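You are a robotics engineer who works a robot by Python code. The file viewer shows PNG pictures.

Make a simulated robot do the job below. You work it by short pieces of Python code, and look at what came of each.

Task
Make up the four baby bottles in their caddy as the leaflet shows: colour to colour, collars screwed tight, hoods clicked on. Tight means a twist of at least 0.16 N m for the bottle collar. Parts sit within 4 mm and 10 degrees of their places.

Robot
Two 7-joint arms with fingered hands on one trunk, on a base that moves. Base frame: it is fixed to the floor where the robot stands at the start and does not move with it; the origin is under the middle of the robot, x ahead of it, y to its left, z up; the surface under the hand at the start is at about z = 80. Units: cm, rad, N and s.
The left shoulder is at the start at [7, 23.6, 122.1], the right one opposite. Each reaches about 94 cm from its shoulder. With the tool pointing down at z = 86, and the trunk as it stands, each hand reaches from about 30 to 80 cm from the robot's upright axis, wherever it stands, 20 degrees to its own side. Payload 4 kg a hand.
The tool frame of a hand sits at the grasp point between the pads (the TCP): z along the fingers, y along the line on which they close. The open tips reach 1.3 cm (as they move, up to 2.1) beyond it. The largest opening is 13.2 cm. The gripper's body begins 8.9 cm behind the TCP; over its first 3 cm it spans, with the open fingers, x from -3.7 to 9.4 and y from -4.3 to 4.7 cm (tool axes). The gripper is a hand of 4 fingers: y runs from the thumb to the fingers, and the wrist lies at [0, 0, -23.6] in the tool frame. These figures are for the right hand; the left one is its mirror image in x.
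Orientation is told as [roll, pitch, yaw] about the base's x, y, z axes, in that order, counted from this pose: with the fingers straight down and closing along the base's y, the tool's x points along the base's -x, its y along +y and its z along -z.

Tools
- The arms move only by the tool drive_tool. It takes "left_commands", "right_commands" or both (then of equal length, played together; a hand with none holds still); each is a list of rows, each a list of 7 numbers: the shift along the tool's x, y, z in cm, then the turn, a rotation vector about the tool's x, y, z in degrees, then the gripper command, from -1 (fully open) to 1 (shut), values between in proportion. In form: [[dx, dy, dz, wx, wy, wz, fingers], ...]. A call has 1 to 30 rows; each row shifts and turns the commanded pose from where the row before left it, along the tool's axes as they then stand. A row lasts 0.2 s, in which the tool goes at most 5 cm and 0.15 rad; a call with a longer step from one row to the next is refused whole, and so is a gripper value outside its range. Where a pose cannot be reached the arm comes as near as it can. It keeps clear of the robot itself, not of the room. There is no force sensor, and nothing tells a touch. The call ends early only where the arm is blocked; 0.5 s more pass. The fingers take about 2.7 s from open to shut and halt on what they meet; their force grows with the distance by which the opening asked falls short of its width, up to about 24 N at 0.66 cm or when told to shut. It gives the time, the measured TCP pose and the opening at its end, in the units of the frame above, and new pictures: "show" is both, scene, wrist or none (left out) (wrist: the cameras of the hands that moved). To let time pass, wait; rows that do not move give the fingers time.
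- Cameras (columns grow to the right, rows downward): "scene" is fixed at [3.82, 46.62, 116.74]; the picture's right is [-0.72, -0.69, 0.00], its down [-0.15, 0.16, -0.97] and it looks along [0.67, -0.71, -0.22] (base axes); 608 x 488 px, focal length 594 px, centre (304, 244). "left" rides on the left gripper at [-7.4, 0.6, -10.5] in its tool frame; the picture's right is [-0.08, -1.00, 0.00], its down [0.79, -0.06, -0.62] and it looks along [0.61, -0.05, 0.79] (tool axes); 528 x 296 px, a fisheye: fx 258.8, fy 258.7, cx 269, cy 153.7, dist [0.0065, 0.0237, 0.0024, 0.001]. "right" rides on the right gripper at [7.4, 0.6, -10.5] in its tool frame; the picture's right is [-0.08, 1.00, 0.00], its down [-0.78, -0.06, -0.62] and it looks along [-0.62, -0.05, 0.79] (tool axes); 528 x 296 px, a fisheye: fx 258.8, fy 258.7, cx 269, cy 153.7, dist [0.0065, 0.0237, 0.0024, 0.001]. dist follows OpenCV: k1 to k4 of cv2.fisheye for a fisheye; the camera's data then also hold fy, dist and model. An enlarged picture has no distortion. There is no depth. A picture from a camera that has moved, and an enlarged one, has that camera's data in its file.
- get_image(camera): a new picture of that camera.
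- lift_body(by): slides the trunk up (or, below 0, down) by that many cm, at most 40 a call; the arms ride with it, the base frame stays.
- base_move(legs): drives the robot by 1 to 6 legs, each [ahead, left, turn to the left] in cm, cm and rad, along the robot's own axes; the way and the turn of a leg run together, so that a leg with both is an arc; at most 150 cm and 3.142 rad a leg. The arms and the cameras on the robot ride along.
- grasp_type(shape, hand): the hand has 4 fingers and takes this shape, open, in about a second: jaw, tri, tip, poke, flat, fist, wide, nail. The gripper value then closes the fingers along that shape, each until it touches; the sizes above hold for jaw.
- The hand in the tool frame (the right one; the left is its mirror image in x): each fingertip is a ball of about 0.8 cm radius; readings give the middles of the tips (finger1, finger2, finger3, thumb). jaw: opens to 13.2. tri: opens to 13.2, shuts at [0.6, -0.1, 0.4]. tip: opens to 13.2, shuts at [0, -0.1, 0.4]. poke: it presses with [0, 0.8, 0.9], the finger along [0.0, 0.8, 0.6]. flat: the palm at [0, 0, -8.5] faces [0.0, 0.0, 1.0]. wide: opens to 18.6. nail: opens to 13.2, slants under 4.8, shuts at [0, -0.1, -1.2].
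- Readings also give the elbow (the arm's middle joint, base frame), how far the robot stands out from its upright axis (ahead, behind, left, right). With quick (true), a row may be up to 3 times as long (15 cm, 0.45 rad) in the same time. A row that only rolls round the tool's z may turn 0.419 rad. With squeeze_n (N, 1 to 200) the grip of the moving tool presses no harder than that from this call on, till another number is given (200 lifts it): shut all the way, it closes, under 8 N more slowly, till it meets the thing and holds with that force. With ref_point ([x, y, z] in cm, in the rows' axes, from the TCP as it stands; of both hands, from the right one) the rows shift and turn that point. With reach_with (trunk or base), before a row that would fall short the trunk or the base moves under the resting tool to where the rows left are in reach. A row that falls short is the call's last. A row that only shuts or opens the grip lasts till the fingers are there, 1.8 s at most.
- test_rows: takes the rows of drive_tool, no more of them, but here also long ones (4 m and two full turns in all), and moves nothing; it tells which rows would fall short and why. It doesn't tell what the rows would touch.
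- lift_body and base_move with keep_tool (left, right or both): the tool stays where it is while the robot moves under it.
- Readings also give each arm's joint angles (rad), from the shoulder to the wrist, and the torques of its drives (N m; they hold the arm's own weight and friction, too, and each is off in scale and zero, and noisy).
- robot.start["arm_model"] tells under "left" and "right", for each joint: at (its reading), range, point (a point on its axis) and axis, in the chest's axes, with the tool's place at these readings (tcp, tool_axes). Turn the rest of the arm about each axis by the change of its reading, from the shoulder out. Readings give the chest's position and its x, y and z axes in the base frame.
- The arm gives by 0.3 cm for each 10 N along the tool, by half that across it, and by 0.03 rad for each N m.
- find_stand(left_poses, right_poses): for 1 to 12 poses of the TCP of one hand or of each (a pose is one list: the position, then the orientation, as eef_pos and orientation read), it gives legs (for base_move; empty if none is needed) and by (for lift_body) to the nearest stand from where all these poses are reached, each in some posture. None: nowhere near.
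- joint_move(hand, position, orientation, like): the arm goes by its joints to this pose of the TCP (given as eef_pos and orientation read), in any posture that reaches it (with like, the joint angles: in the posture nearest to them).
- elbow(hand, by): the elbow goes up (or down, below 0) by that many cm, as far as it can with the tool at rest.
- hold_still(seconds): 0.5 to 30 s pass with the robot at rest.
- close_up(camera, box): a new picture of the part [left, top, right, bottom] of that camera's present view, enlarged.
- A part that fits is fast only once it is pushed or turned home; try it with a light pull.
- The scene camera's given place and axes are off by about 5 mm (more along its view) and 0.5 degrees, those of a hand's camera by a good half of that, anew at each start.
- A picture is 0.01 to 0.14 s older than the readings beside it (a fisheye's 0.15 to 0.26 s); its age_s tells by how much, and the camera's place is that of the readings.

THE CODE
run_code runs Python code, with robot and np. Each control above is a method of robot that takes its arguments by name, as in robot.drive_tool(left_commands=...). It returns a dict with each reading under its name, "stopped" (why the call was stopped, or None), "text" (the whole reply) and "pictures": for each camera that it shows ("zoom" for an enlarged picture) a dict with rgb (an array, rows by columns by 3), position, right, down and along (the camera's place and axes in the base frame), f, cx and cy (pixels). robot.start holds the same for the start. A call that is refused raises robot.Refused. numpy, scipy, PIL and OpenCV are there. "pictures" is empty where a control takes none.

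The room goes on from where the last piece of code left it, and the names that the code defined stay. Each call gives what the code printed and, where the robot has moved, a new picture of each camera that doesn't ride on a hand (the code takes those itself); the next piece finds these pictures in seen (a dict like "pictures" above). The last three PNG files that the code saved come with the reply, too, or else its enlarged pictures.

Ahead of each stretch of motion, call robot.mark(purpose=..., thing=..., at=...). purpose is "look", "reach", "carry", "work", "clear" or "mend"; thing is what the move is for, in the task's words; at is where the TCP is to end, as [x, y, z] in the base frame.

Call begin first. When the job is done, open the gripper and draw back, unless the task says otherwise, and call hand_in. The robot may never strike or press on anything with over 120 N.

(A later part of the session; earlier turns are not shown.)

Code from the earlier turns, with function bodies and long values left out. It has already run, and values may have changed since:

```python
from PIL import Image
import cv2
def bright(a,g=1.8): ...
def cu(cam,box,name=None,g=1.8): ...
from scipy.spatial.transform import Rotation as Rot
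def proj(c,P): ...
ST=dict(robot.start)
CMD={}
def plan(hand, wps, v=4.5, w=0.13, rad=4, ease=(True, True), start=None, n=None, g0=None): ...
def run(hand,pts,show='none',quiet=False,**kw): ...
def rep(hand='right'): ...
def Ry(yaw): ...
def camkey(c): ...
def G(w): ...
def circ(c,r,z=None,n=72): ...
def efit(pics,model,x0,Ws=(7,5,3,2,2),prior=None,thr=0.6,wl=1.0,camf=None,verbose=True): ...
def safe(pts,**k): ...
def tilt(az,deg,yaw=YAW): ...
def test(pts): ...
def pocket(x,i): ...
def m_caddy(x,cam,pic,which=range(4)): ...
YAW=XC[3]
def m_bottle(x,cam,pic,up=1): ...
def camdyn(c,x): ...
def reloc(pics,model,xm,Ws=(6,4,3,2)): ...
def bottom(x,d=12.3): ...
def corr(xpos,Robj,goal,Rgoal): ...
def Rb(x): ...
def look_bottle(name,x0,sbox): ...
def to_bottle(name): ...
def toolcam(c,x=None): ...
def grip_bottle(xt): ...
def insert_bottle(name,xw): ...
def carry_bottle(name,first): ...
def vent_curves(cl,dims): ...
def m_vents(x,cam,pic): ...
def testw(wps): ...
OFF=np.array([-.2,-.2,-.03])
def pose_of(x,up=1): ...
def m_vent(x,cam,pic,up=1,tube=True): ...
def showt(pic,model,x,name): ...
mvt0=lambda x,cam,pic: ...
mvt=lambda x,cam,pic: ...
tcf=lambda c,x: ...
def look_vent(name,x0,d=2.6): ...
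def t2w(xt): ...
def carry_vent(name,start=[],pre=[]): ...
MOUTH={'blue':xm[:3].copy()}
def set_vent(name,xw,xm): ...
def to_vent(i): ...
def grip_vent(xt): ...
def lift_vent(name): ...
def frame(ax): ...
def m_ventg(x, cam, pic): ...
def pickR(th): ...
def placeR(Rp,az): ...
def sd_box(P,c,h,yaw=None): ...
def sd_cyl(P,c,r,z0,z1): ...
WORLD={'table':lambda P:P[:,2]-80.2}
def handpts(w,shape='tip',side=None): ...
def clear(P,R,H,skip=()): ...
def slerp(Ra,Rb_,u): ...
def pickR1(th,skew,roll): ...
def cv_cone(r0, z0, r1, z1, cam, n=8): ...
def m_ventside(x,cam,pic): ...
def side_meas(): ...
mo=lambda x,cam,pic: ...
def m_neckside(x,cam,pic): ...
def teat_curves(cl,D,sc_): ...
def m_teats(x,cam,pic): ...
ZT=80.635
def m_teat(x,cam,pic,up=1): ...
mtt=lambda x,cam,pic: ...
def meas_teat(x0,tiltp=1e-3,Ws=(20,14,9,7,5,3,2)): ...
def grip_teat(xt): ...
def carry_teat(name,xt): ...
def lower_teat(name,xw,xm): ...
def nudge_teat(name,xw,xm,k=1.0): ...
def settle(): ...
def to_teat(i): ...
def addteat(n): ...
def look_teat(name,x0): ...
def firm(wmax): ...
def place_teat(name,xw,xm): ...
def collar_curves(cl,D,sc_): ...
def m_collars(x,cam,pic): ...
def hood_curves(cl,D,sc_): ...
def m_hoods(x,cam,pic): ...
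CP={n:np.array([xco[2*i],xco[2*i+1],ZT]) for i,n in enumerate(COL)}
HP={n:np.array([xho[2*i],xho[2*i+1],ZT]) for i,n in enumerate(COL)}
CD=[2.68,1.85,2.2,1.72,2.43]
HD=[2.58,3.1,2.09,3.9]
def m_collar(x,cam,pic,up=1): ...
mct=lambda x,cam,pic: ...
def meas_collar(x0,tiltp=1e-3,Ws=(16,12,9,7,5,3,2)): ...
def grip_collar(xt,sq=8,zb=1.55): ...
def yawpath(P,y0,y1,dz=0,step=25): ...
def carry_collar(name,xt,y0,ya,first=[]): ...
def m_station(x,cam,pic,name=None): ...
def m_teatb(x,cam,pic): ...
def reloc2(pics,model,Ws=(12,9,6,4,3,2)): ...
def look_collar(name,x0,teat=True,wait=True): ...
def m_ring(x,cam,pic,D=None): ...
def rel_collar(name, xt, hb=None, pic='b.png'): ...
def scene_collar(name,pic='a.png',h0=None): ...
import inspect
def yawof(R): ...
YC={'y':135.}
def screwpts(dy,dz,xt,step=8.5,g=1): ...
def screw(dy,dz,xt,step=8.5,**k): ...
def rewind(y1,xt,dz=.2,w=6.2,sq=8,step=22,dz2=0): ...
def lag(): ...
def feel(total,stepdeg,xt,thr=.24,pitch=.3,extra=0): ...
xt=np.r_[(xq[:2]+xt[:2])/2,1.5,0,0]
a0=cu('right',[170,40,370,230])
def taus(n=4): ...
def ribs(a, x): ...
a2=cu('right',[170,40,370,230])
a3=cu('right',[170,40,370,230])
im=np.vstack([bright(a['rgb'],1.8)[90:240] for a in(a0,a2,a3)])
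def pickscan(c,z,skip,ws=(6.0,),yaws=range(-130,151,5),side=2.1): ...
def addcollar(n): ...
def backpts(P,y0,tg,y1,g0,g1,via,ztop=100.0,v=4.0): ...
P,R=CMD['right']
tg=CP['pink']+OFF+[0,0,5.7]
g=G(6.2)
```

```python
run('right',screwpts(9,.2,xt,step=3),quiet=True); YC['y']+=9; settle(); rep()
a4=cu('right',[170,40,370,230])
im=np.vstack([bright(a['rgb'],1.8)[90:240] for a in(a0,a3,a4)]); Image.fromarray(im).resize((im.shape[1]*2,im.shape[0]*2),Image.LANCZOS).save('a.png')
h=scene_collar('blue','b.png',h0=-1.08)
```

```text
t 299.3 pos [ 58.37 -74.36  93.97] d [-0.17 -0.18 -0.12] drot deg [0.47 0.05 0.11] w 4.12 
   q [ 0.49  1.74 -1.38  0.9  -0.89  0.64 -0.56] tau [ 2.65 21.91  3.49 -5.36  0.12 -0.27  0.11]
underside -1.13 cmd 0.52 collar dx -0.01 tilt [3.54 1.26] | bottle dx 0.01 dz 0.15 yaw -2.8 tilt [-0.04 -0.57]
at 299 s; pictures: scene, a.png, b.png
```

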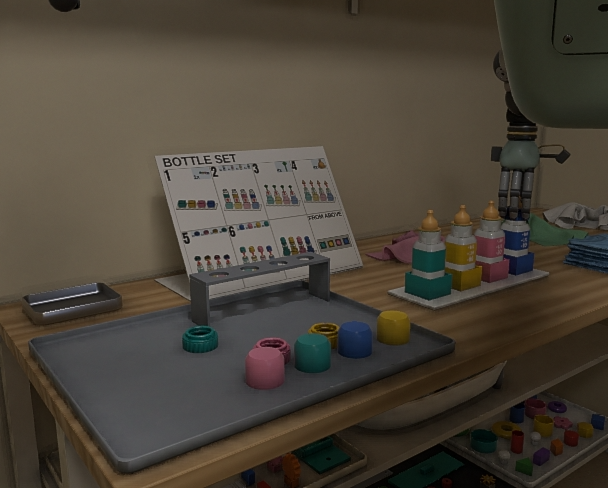

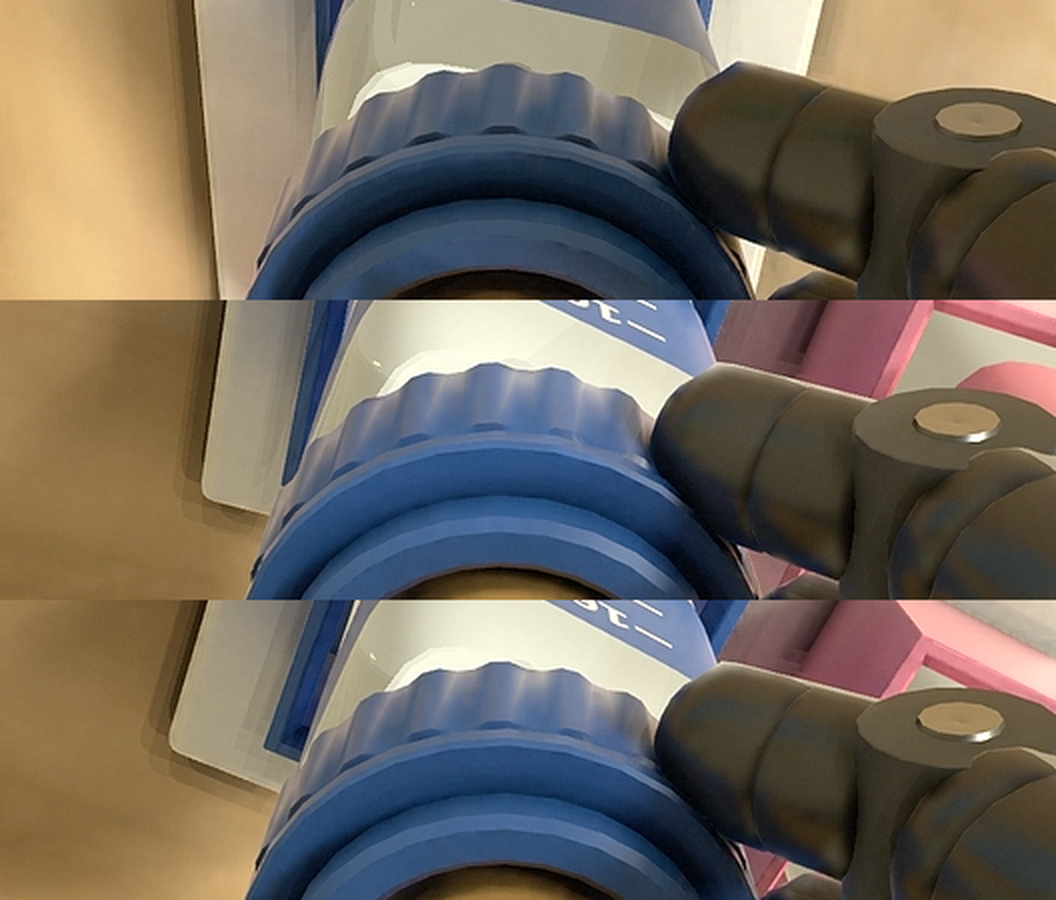

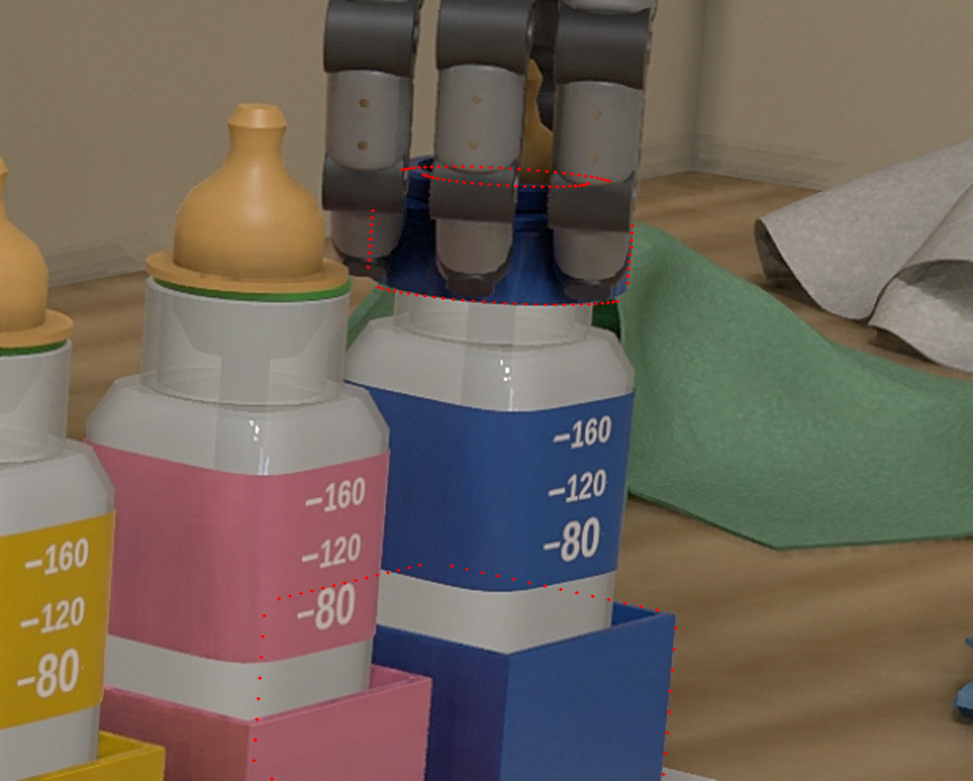

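```python
P,R=CMD['right']; g=G(6.2); P1=P-[0,0,.13]
robot.mark(purpose='clear',thing='blue collar',at=[P[0],P[1],100])
run('right',[(P1,R,1),(P1,R,g)],quiet=True)
Rp=Ry(np.radians(-24.5)); tg=CP['pink']+OFF+[0,0,5.7]-.15*Rp[:,0]
pts=backpts(P1,YC['y'],tg,-24.5,g,g,[([65,-44,100.2],9,.5),([65,-26,94],7,.8)],ztop=100.6)
print(min(clear(p_,R_,handpts(6.2,'jaw'),('tray','table'))[0] for p_,R_,_ in pts[3:]))
robot.mark(purpose='reach',thing='pink collar',at=[63,-7.2,82.2])
safe(pts); settle()
xt=meas_collar([.15,0,5.8,0,0])
h=scene_collar('blue','b.png',h0=-1.08)
```

```text
(1.2, 'top teal', (0.0, -4.0, 0.0))
t 306.7 pos [62.84 -7.67 86.49] d [-0.1  -0.16  0.18] drot deg [0.26 0.01 0.21] w 6.3 
   q [ 1.33  0.88 -1.78  1.93 -1.24 -0.28  1.82] tau [16.84  1.9   7.29  2.07  0.26 -0.32  0.07]
  fit [ 0.065  0.226  5.664  0.    -0.   ] n 139 inl 0.65 med 0.39
underside -1.09 cmd -7.27 collar dx 0.01 tilt [-0.33 -0.43] | bottle dx 0.01 dz 0.01 yaw -2.8 tilt [-0.22 -0.39]
at 307 s; pictures: scene, a.png, b.png
```

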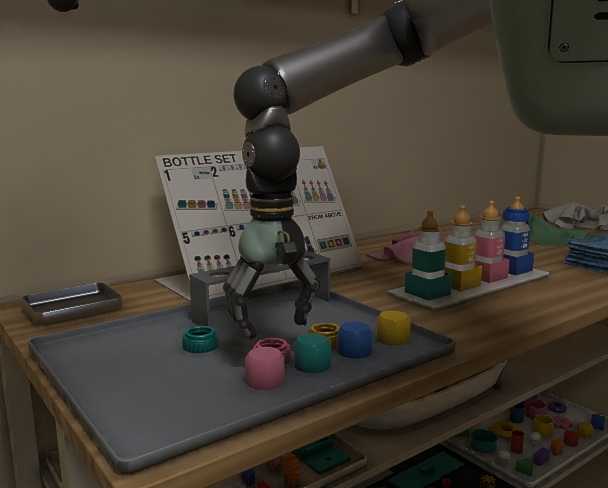

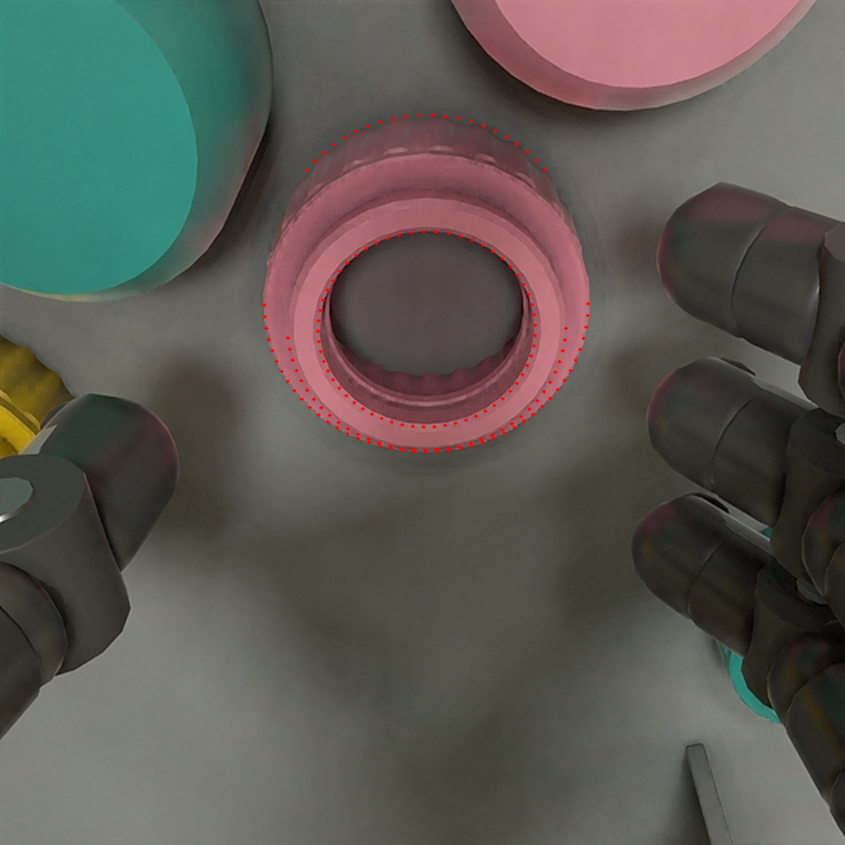

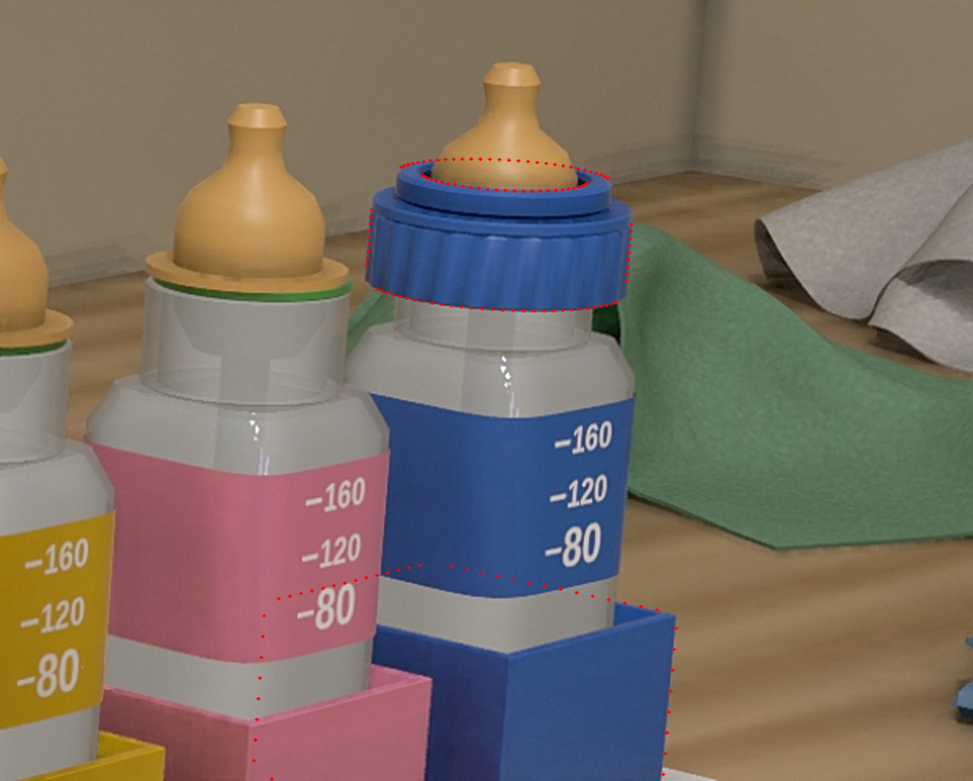

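```python
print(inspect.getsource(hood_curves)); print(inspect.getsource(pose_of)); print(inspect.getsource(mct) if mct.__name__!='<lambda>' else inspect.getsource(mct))
def m_hood(x,cam,pic,up=1):
    R=pose_of(x,up); cl=R.T@(cam-x[:3]); return [(x[:3]+P@R.T,T@R.T,m_) for P,T,m_ in hood_curves(cl,HD,camkey(pic)=='scene')]
mht=lambda x,cam,pic:m_hood(x,cam,pic,-1)
P,R=CMD['right']; a=cu('right',[110,0,400,200]); hx={}
for n in('teal','pink'):
    x0=np.r_[xt[:3]+R.T@(HP[n]-CP['pink']),0,0]
    hx[n]=efit([a],mht,x0,camf=tcf,prior=[9,9,.02,1e-3,1e-3],Ws=(10,7,5,3,2)); print(n,x0[:3],hx[n][:3])
showt(a,lambda _,cam,pic:mht(hx['teal'],cam,pic)+mht(hx['pink'],cam,pic),0,'a.png')
```

```text
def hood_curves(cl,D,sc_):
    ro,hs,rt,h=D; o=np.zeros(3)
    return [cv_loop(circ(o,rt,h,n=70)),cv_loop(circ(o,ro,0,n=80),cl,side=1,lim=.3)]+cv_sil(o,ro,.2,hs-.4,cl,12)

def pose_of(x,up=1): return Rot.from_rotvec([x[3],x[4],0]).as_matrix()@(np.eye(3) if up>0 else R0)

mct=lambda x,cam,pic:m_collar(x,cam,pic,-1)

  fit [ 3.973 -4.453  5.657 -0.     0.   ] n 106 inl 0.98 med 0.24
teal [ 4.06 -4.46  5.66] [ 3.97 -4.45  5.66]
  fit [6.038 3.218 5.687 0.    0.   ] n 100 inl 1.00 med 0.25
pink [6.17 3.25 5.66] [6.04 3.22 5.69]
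at 307 s; pictures: a.png
```

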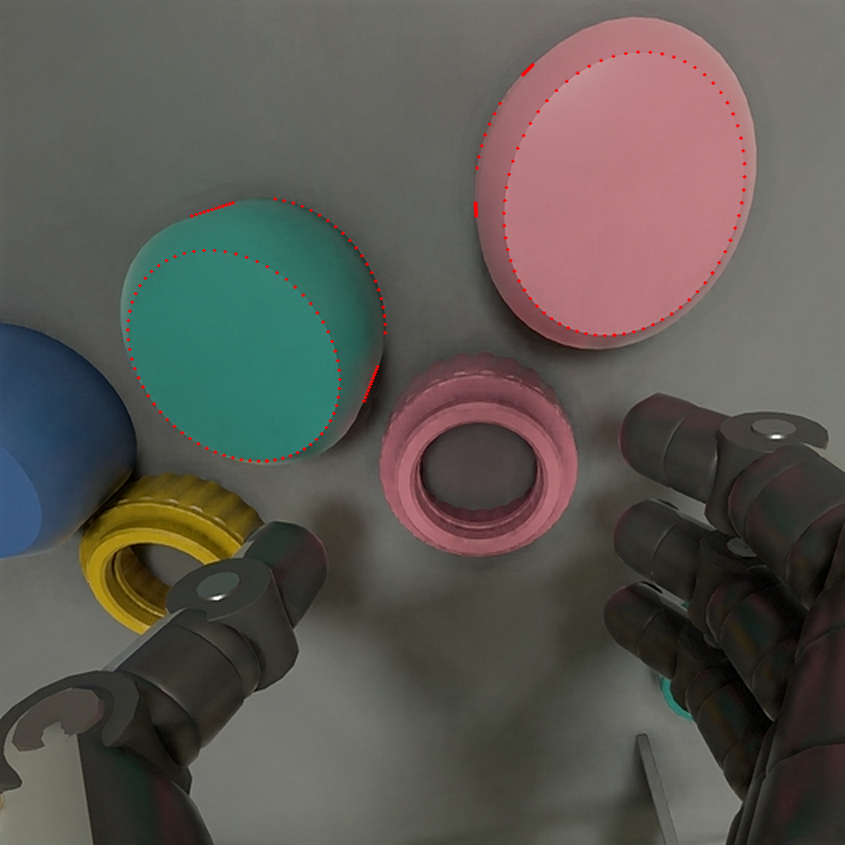

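```python
xt=grip_collar(xt-[.15,0,0,0,0],sq=8,zb=1.55)
b=cu('scene',[225,290,385,400],'b.png')
```

```text
t 310.2 pos [62.98 -7.59 82.29] d [-0.14 -0.28  0.1 ] drot deg [ 0.23 -0.04  0.21] w 4.3 
   q [ 1.26  0.85 -1.8   1.84 -1.16 -0.32  1.76] tau [17.44  1.39  7.17  2.71  0.2  -0.3   0.1 ]
[[2.34, 2.13, 0.51], [-0.1, 3.18, 0.5], [-2.31, 2.15, 0.56], [-0.04, -3.58, 0.38]]
  fit [-0.046 -0.254  1.792  0.003 -0.019] n 128 inl 0.73 med 0.42
at 310 s; pictures: scene, a.png, b.png
```

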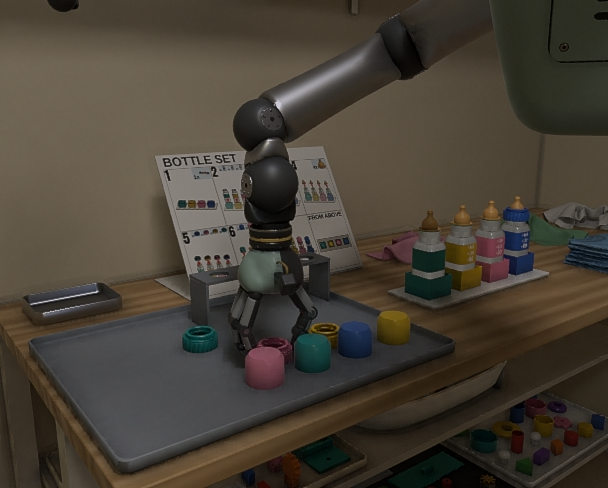

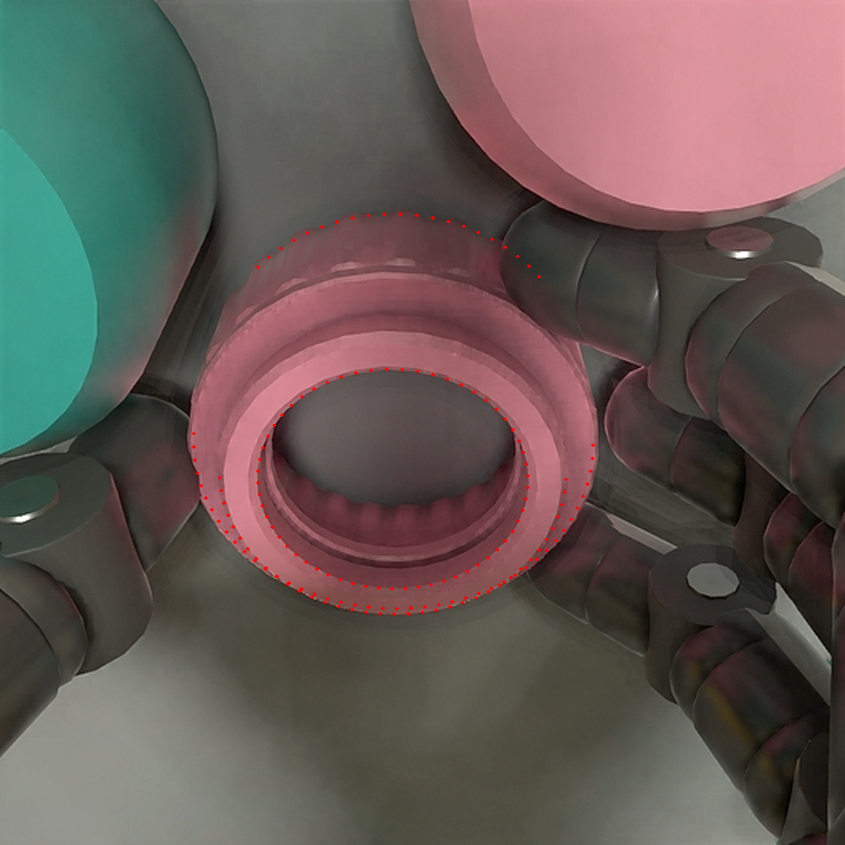

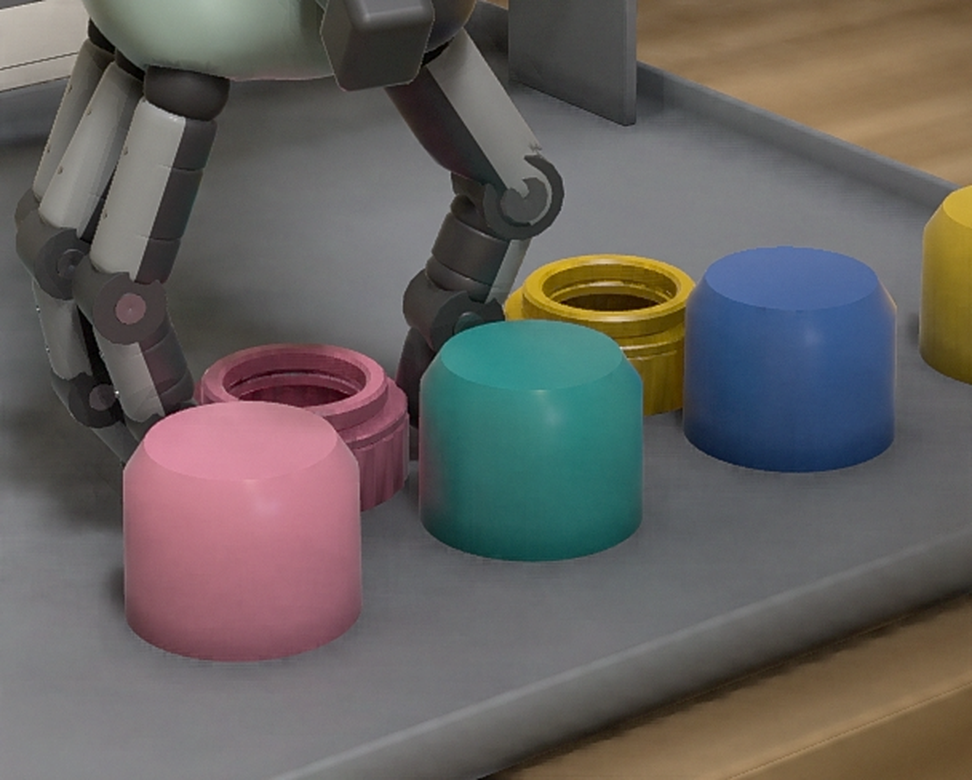

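```python
carry_collar('pink',xt,y0=140,ya=-24.5); YC['y']=140.
xt,hb,d1,d2,sl_,lat=rel_collar('pink',xt)
```

```text
(1.17, 'top pink', (-1.0, 2.0, 1.0))
t 317.9 pos [ 59.18 -65.84  97.76] d [-0.19 -0.18  0.07] drot deg [-0.08 -0.01 -0.03] w 4.17 
   q [ 0.67  1.94 -1.33  1.38 -1.    0.4  -2.47] tau [ 2.64 18.17  6.15 -3.02  0.09 -0.41  0.1 ]
[[2.31, 1.98, 0.55], [-0.1, 3.18, 0.5], [-2.35, 2.19, 0.6], [-0.03, -3.51, 0.29]]
collar in tool [ 0.04 -0.16  1.66  0.01 -0.  ] underside above mouth 2.58 
 bottle-collar [ 0.19 -0.19] nipple-collar [ 0.27 -0.29] | sideways: scene -0.34 band -0.09 nipple -0.12 bottle yaw -1.8
at 318 s; pictures: scene, b.png, c.png
```

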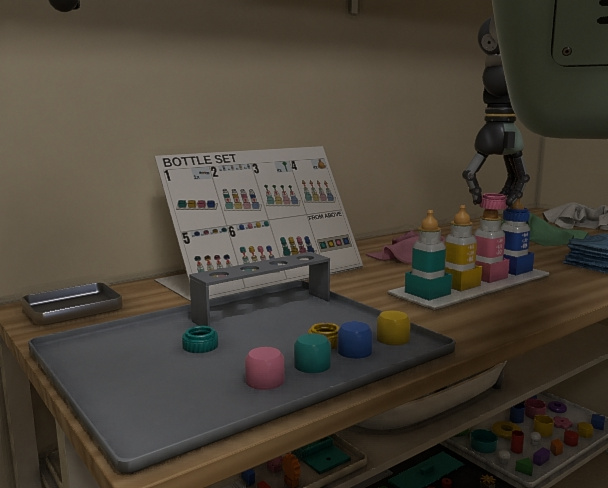

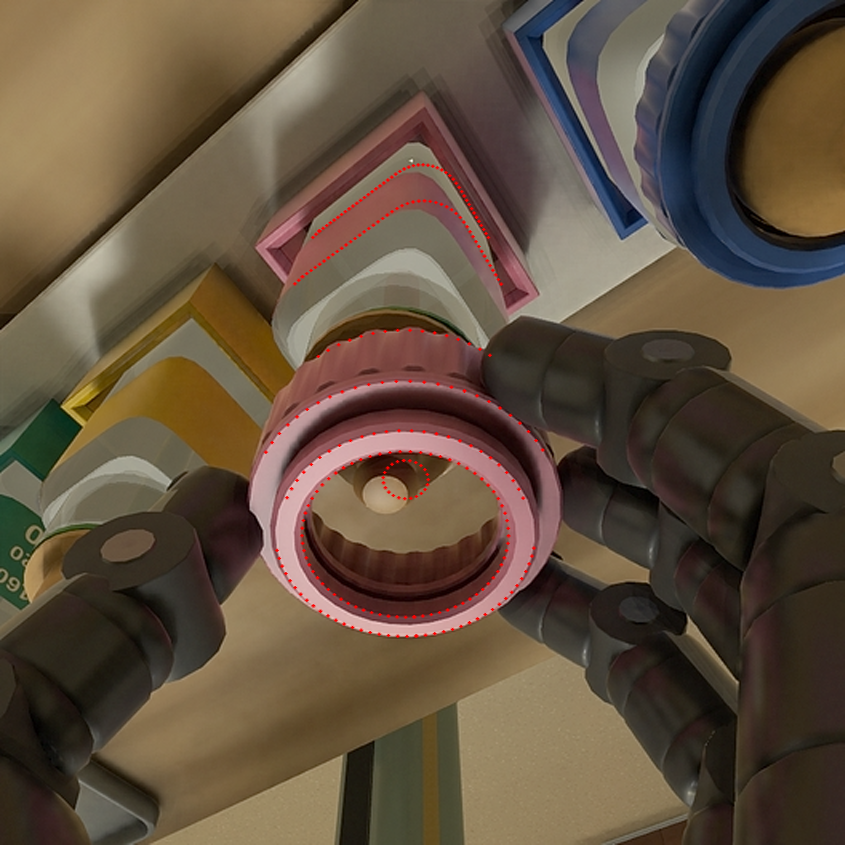

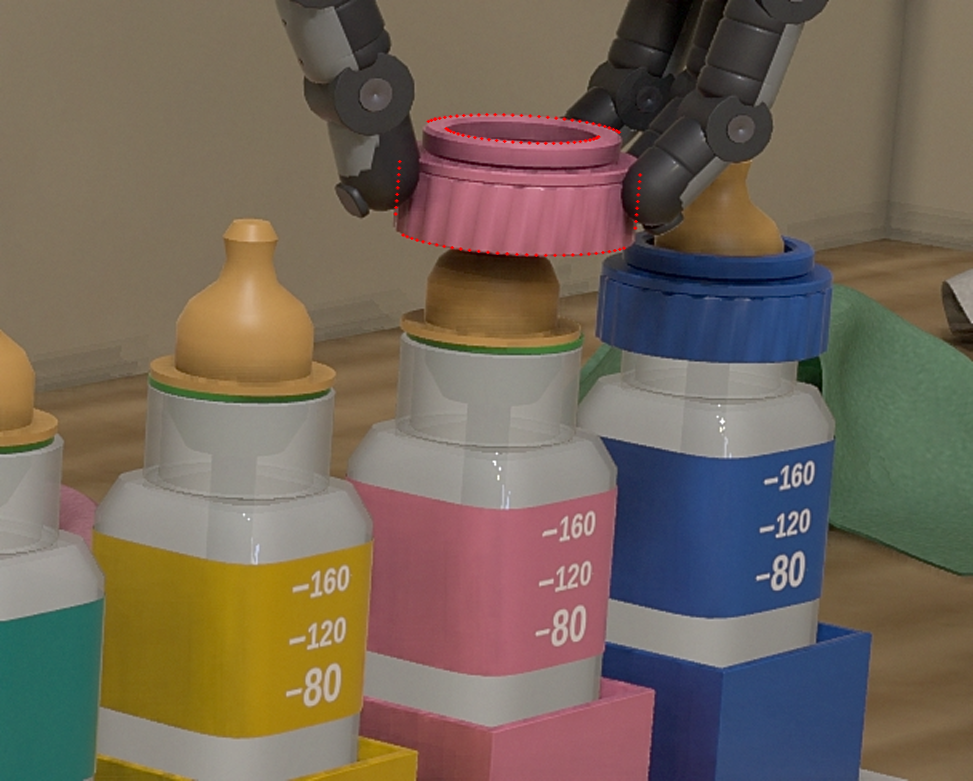

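```python
def rel2(name,x,hb,d0=None):
    a=cu('right',[190,10,350,180]); P,R=CMD['right']; zm=x[2]+hb; yw=np.arctan2(R[1,1],R[0,1])-np.pi/2
    mb=lambda y,cam,pic:m_bottle(y,cam,pic,-1)[2:]
    mt_=lambda y,cam,pic:[(y[:3]+circ(np.zeros(3),.395,n=24),np.gradient(circ(np.zeros(3),.395,n=24),axis=0),np.ones(24,bool))]
    cc=toolcam(a); g=cv2.GaussianBlur(a['rgb'].astype(np.float32),(0,0),1.2); gm=np.sqrt((cv2.Sobel(g,cv2.CV_32F,1,0)**2+cv2.Sobel(g,cv2.CV_32F,0,1)**2).sum(2))
    def score(model,y):
        Q=np.concatenate([c[0][c[2]] for c in model(y,cc['position'],a)]); uv=proj(cc,Q).astype(np.float32)
        return np.sqrt(cv2.remap(gm,uv[:,:1]-.5,uv[:,1:]-.5,cv2.INTER_LINEAR)).mean()
    gr=np.arange(-.7,.71,.05)
    b=max(((score(mt_,np.r_[x[0]+i,x[1]+j,zm-3.75]),i,j) for i in gr for j in gr))
    xe=efit([a],mt_,[x[0]+b[1],x[1]+b[2],zm-3.75],camf=tcf,prior=[9,9,.01],Ws=(4,3,2),verbose=False)
    b=max(((score(mb,np.r_[xe[0]+i,xe[1]+j,zm,YAW-yw+k,0,0]),i,j,k) for i in gr[6:-6:2] for j in gr[6:-6:2] for k in(-.06,0,.06)))
    xb_=efit([a],mb,[xe[0]+b[1],xe[1]+b[2],zm,YAW-yw+b[3],0,0],camf=tcf,prior=[9,9,.01,1,.002,.002],Ws=(6,4,3,2),verbose=False)
    d1=R@(xb_[:3]-x[:3]); d2=R@(xe-x[:3]); print('bottle-collar',d1[:2],'nipple-collar',d2[:2],'sideways band %.2f nipple %.2f'%(d1@lat,d2@lat),'yaw %.1f'%np.degrees(xb_[3]+yw-YAW))
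    showt(a,lambda _,cam,pic:m_ring(x,cam,pic)+mb(xb_,cam,pic)+mt_(xe,cam,pic),0,'a.png'); return d1,d2
d1,d2=rel2('pink',xt,hb)
```

```text
bottle-collar [0.26 0.16] nipple-collar [0.31 0.19] sideways band -0.31 nipple -0.36 yaw -1.1
at 318 s; pictures: a.png
```

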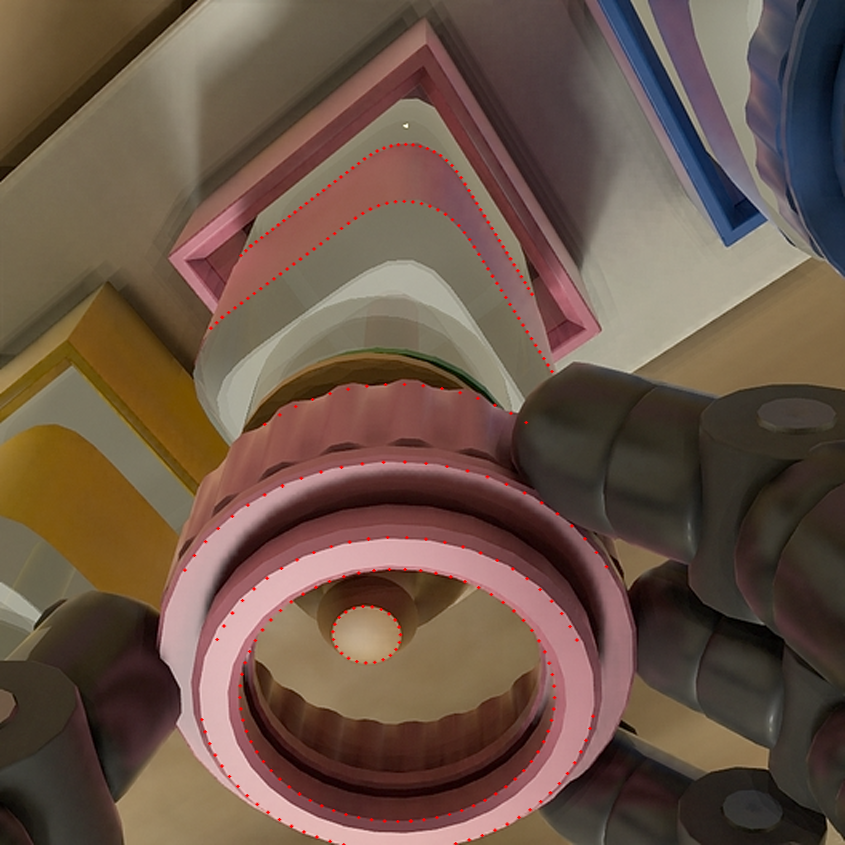

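```python
def lower(dxy,dz,us=(.3,.65,.9,1)):
    P,R=CMD['right']; run('right',[(P+np.r_[np.array(dxy[:2])*min(1,2*u),dz*u],R,1) for u in us]); settle()
lower((d1+d2)/2,-(hb-.75))
xt,hb,_,_,sl_,lat=rel_collar('pink',xt); d1,d2=rel2('pink',xt,hb)
```

```text
t 319.5 pos [ 59.58 -65.62  95.83] d [-0.08 -0.13 -0.03] drot deg [-0.04  0.04 -0.03] w 4.17 
   q [ 0.67  1.9  -1.38  1.35 -0.95  0.39 -2.45] tau [ 1.87 17.9   6.16 -3.74  0.2  -0.41  0.04]
collar in tool [ 0.06 -0.16  1.64  0.01  0.  ] underside above mouth 0.64 
 bottle-collar [-0.22 -0.36] nipple-collar [-0.1  -0.29] | sideways: scene 0.09 band 0.35 nipple 0.21 bottle yaw -1.7
bottle-collar [-0.15 -0.02] nipple-collar [-0.12  0.02] sideways band 0.15 nipple 0.10 yaw -1.0
at 320 s; pictures: scene, b.png, c.png, a.png
```

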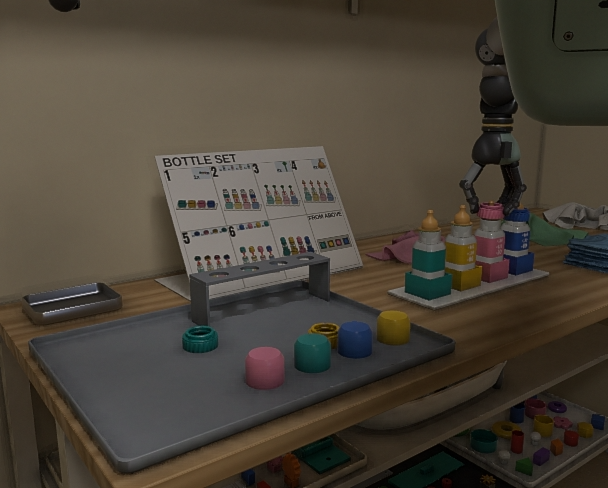

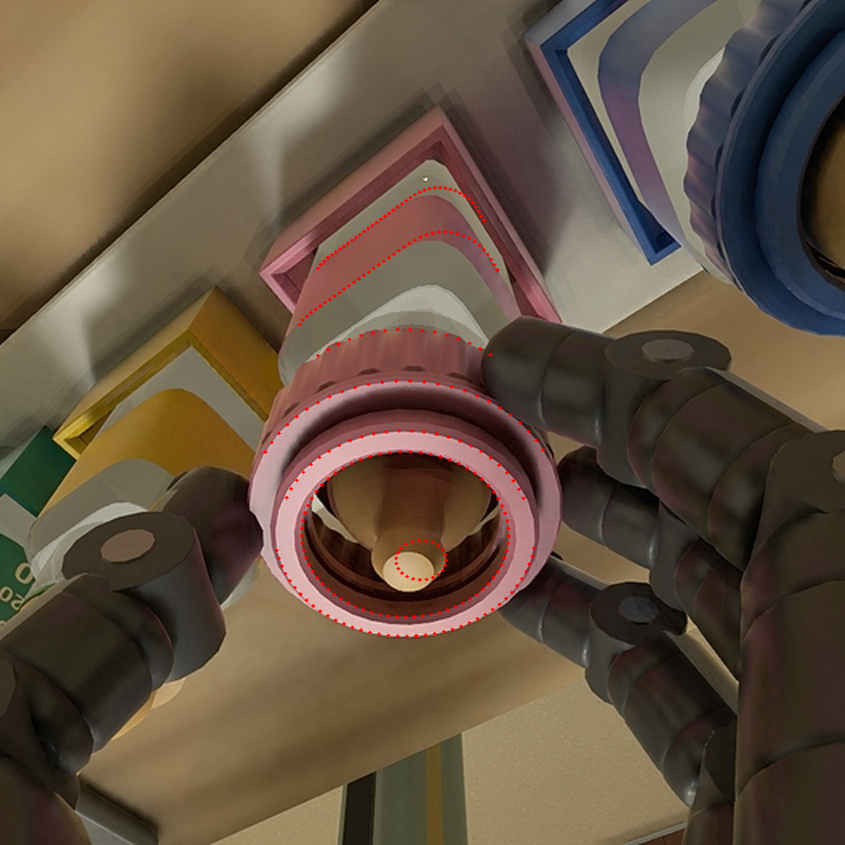

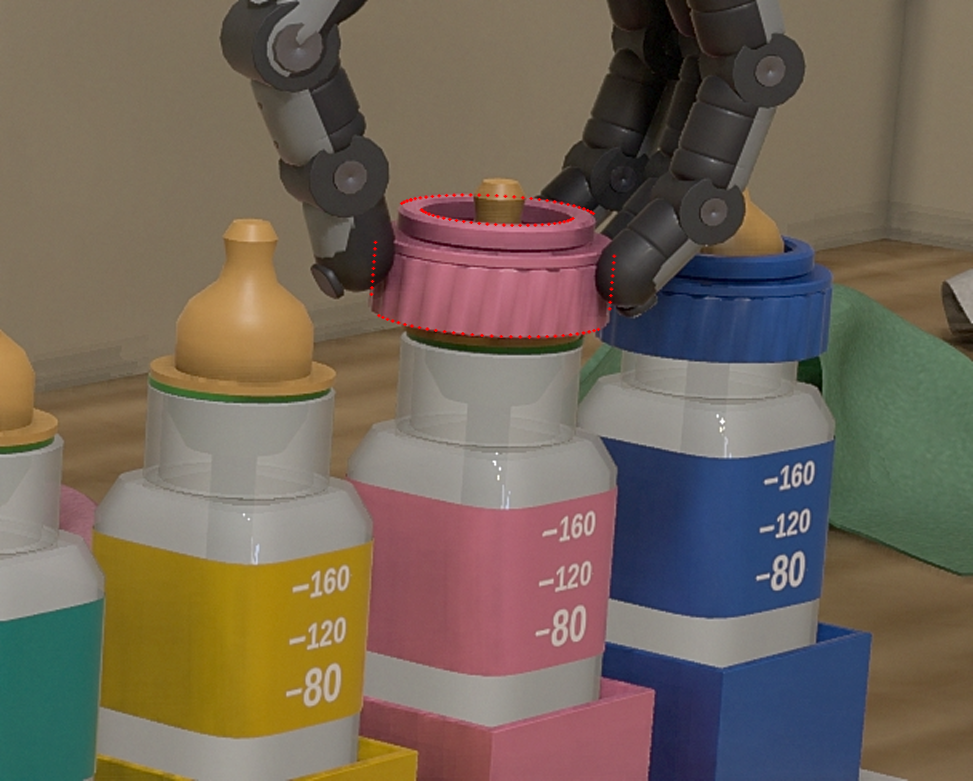

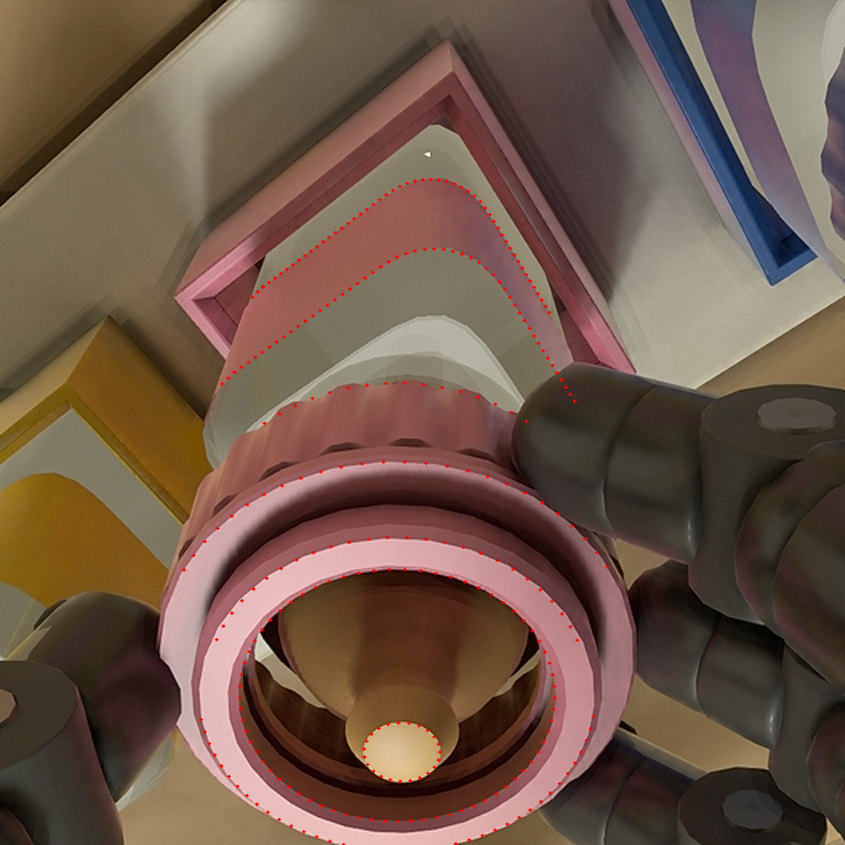

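```python
lower(np.array([-.11,0]),-(hb+.49+.33),us=(.15,.45,.75,.92,1))
h=scene_collar('pink','b.png',h0=-.49); xq=meas_collar(xt,.05,Ws=(9,7,5,3,2))
for d in(-300,-310,-320,-330): print(d,test(screwpts(d,-.1,xt,step=11.1)))
```

```text
t 321.4 pos [ 59.41 -65.54  94.56] d [-0.14 -0.05  0.16] drot deg [ 0.04 -0.04 -0.03] w 3.88 
   q [ 0.67  1.88 -1.41  1.34 -0.91  0.39 -2.44] tau [ 1.88 15.82  4.62 -3.27  0.17 -0.43 -0.01]
underside -0.51 cmd 0.83 collar dx 0.02 tilt [-1.02 -0.79] | bottle dx 0.02 dz -0.01 yaw 0.3 tilt [-0.45 -0.4 ]
  fit [ 0.011 -0.13   1.54  -0.017 -0.001] n 125 inl 0.74 med 0.42
-300 every row is in reach
-310 every row is in reach
-320 every row is in reach
-330 every row is in reach
at 322 s; pictures: scene, b.png, a.png
```

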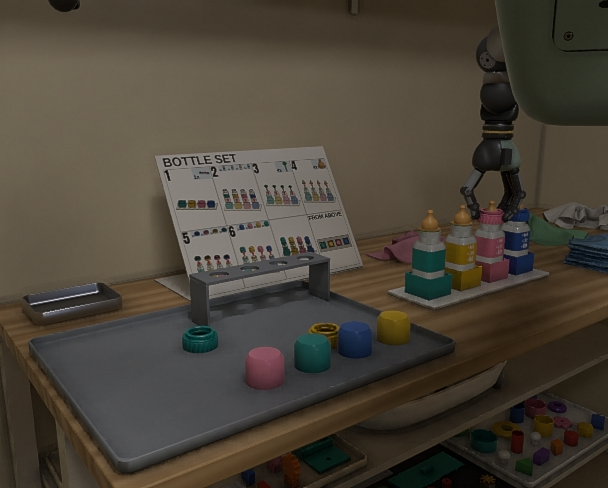

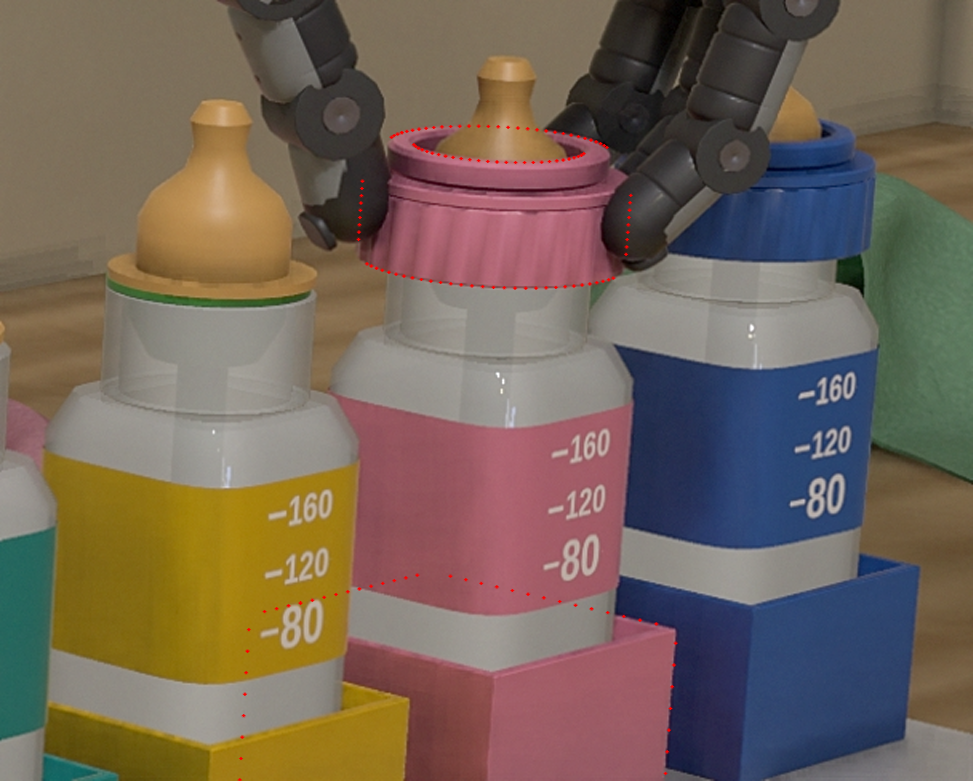

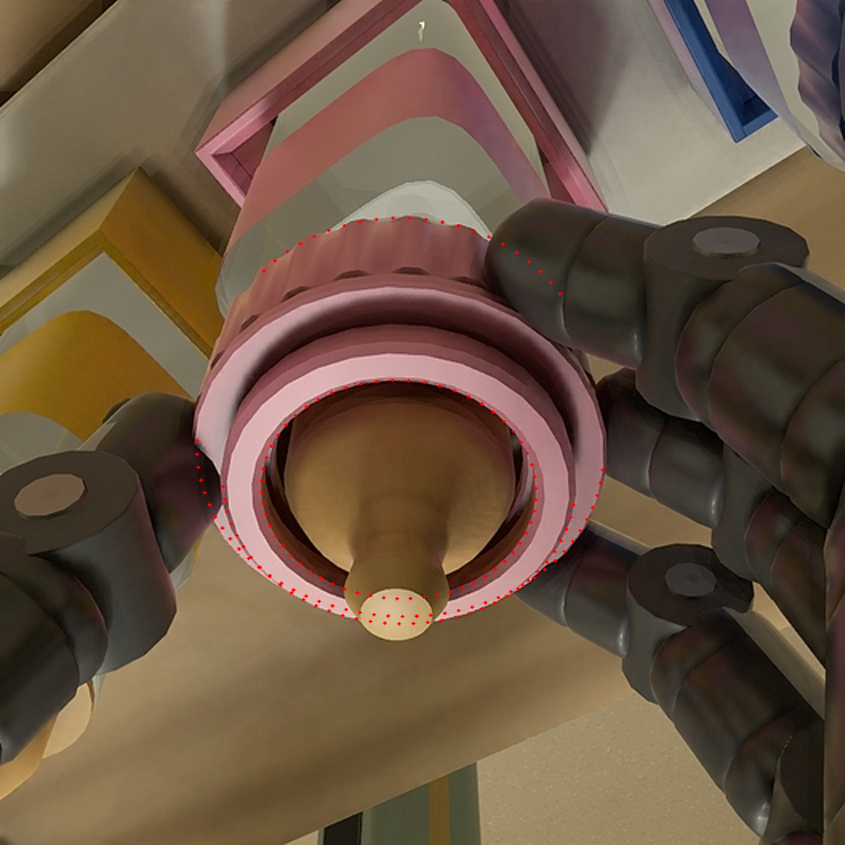

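```python
print(ST['right_fingertips'])
xt=np.array([.03,-.14,1.55,0,0]); robot.mark(purpose='work',thing='pink collar',at=[59.5,-65.5,94.0])
def stroke(deg,dz,xt,step=14):
    try:
        n=int(np.ceil(deg/step)); w=np.array([.5]+[1]*(n-1)+[.5]); P,R=CMD['right']; o=np.r_[xt[:2],0]; C=P+R@o; pts=[]
        for u in np.cumsum(w)/w.sum():
            Rk=Rot.from_rotvec([0,0,-np.radians(deg*u)]).as_matrix()@R; pts.append((C+[0,0,dz*u]-Rk@o,Rk,1))
        safe(pts)
    except robot.Refused as e:
        print('refused',e); safe(screwpts(-deg,dz,xt))
    YC['y']-=deg
stroke(150,-.12,xt); settle(); print(ST['right_fingertips'])
h=scene_collar('pink','b.png',h0=-.62); xq=meas_collar(xt,.05,Ws=(9,7,5,3,2))
```

```text
[[2.32, 1.93, 0.5], [-0.02, 3.14, 0.49], [-2.31, 1.9, 0.47], [0.04, -3.25, 0.35]]
t 324.9 pos [ 59.56 -65.28  94.5 ] d [-0.15 -0.01  0.22] drot deg [-0.04 -0.23 -0.03] w 3.9 
   q [ 1.15  1.86 -1.65  1.29 -1.13  0.24  0.04] tau [ 1.74  8.1   6.01 -1.08  0.05 -0.01  0.13]
[[2.32, 1.93, 0.5], [0.0, 2.99, 0.46], [-2.31, 1.9, 0.47], [0.04, -3.25, 0.35]]
underside -0.62 cmd 0.71 collar dx 0.02 tilt [-0.43 -0.36] | bottle dx 0.05 dz -0.00 yaw -4.7 tilt [-0.19 -0.18]
  fit [ 0.018 -0.14   1.523 -0.013 -0.009] n 137 inl 0.71 med 0.56
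at 325 s; pictures: scene, b.png, a.png
```

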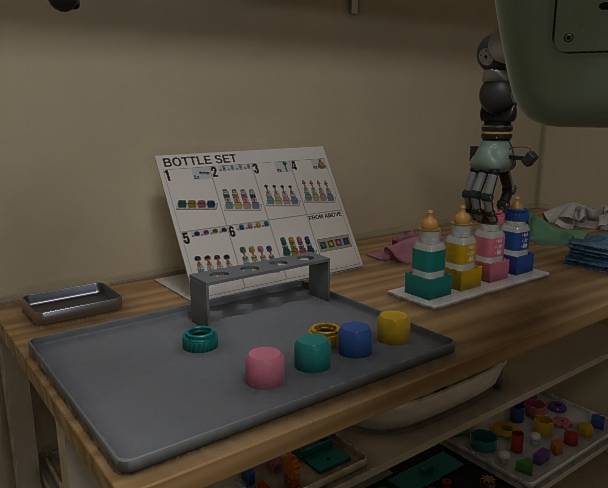

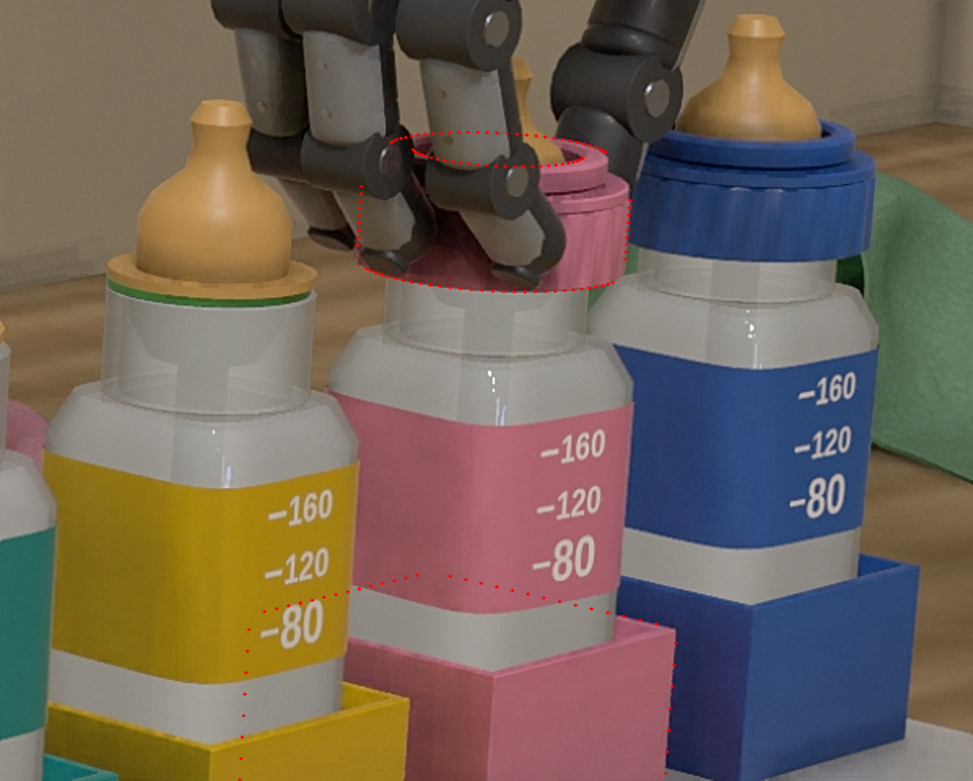

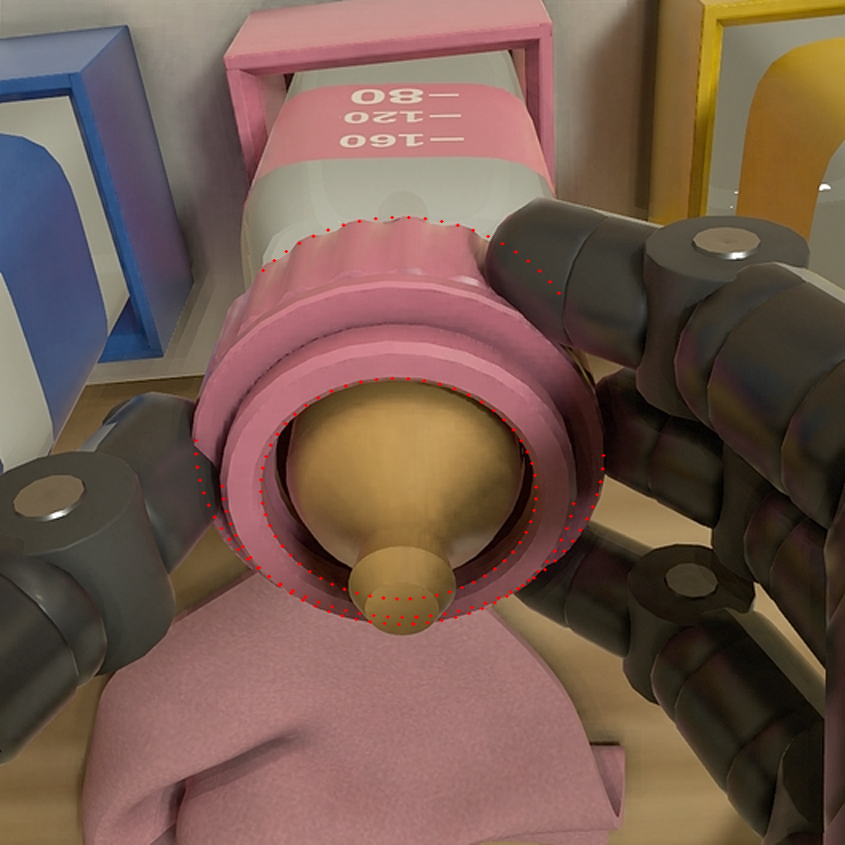

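```python
def ringclear(name,z,w=6.2):
    return min(clear(np.r_[MOUTH[name][:2],z],Ry(np.radians(y)),handpts(w,'jaw'),skip=('top '+name,'neck '+name,'coll '+name))[0] for y in range(-180,180,6))
print(ringclear('pink',94.2),ringclear('pink',94.0),ringclear('pink',93.9))
stroke(165,-.1,xt); print(ST['right_fingertips'])
h=scene_collar('pink','b.png',h0=-.75); xq=meas_collar(xt,.05,Ws=(9,7,5,3,2))
```

```text
(0.21, 'coll blue', (-2.0, 5.0, -1.0)) (0.09, 'coll blue', (-2.0, 5.0, -1.0)) (0.03, 'coll blue', (-2.0, 5.0, -1.0))
t 328.3 pos [ 59.83 -65.66  94.31] d [ 0.19 -0.12  0.13] drot deg [ 0.04  0.18 -0.04] w 3.89 
   q [ 1.51  1.86 -1.84  1.22 -1.27  0.13  2.82] tau [ 1.17  0.95  5.65 -0.94 -0.36 -0.25  0.1 ]
[[2.32, 1.93, 0.5], [-0.05, 3.09, 0.55], [-2.25, 2.03, 0.52], [0.04, -3.25, 0.35]]
underside -0.74 cmd 0.61 collar dx -0.01 tilt [-0.64 -0.83] | bottle dx -0.01 dz 0.02 yaw -8.3 tilt [-0.32 -0.56]
  fit [ 0.064 -0.123  1.47  -0.009  0.003] n 134 inl 0.75 med 0.51
at 328 s; pictures: scene, b.png, a.png
```

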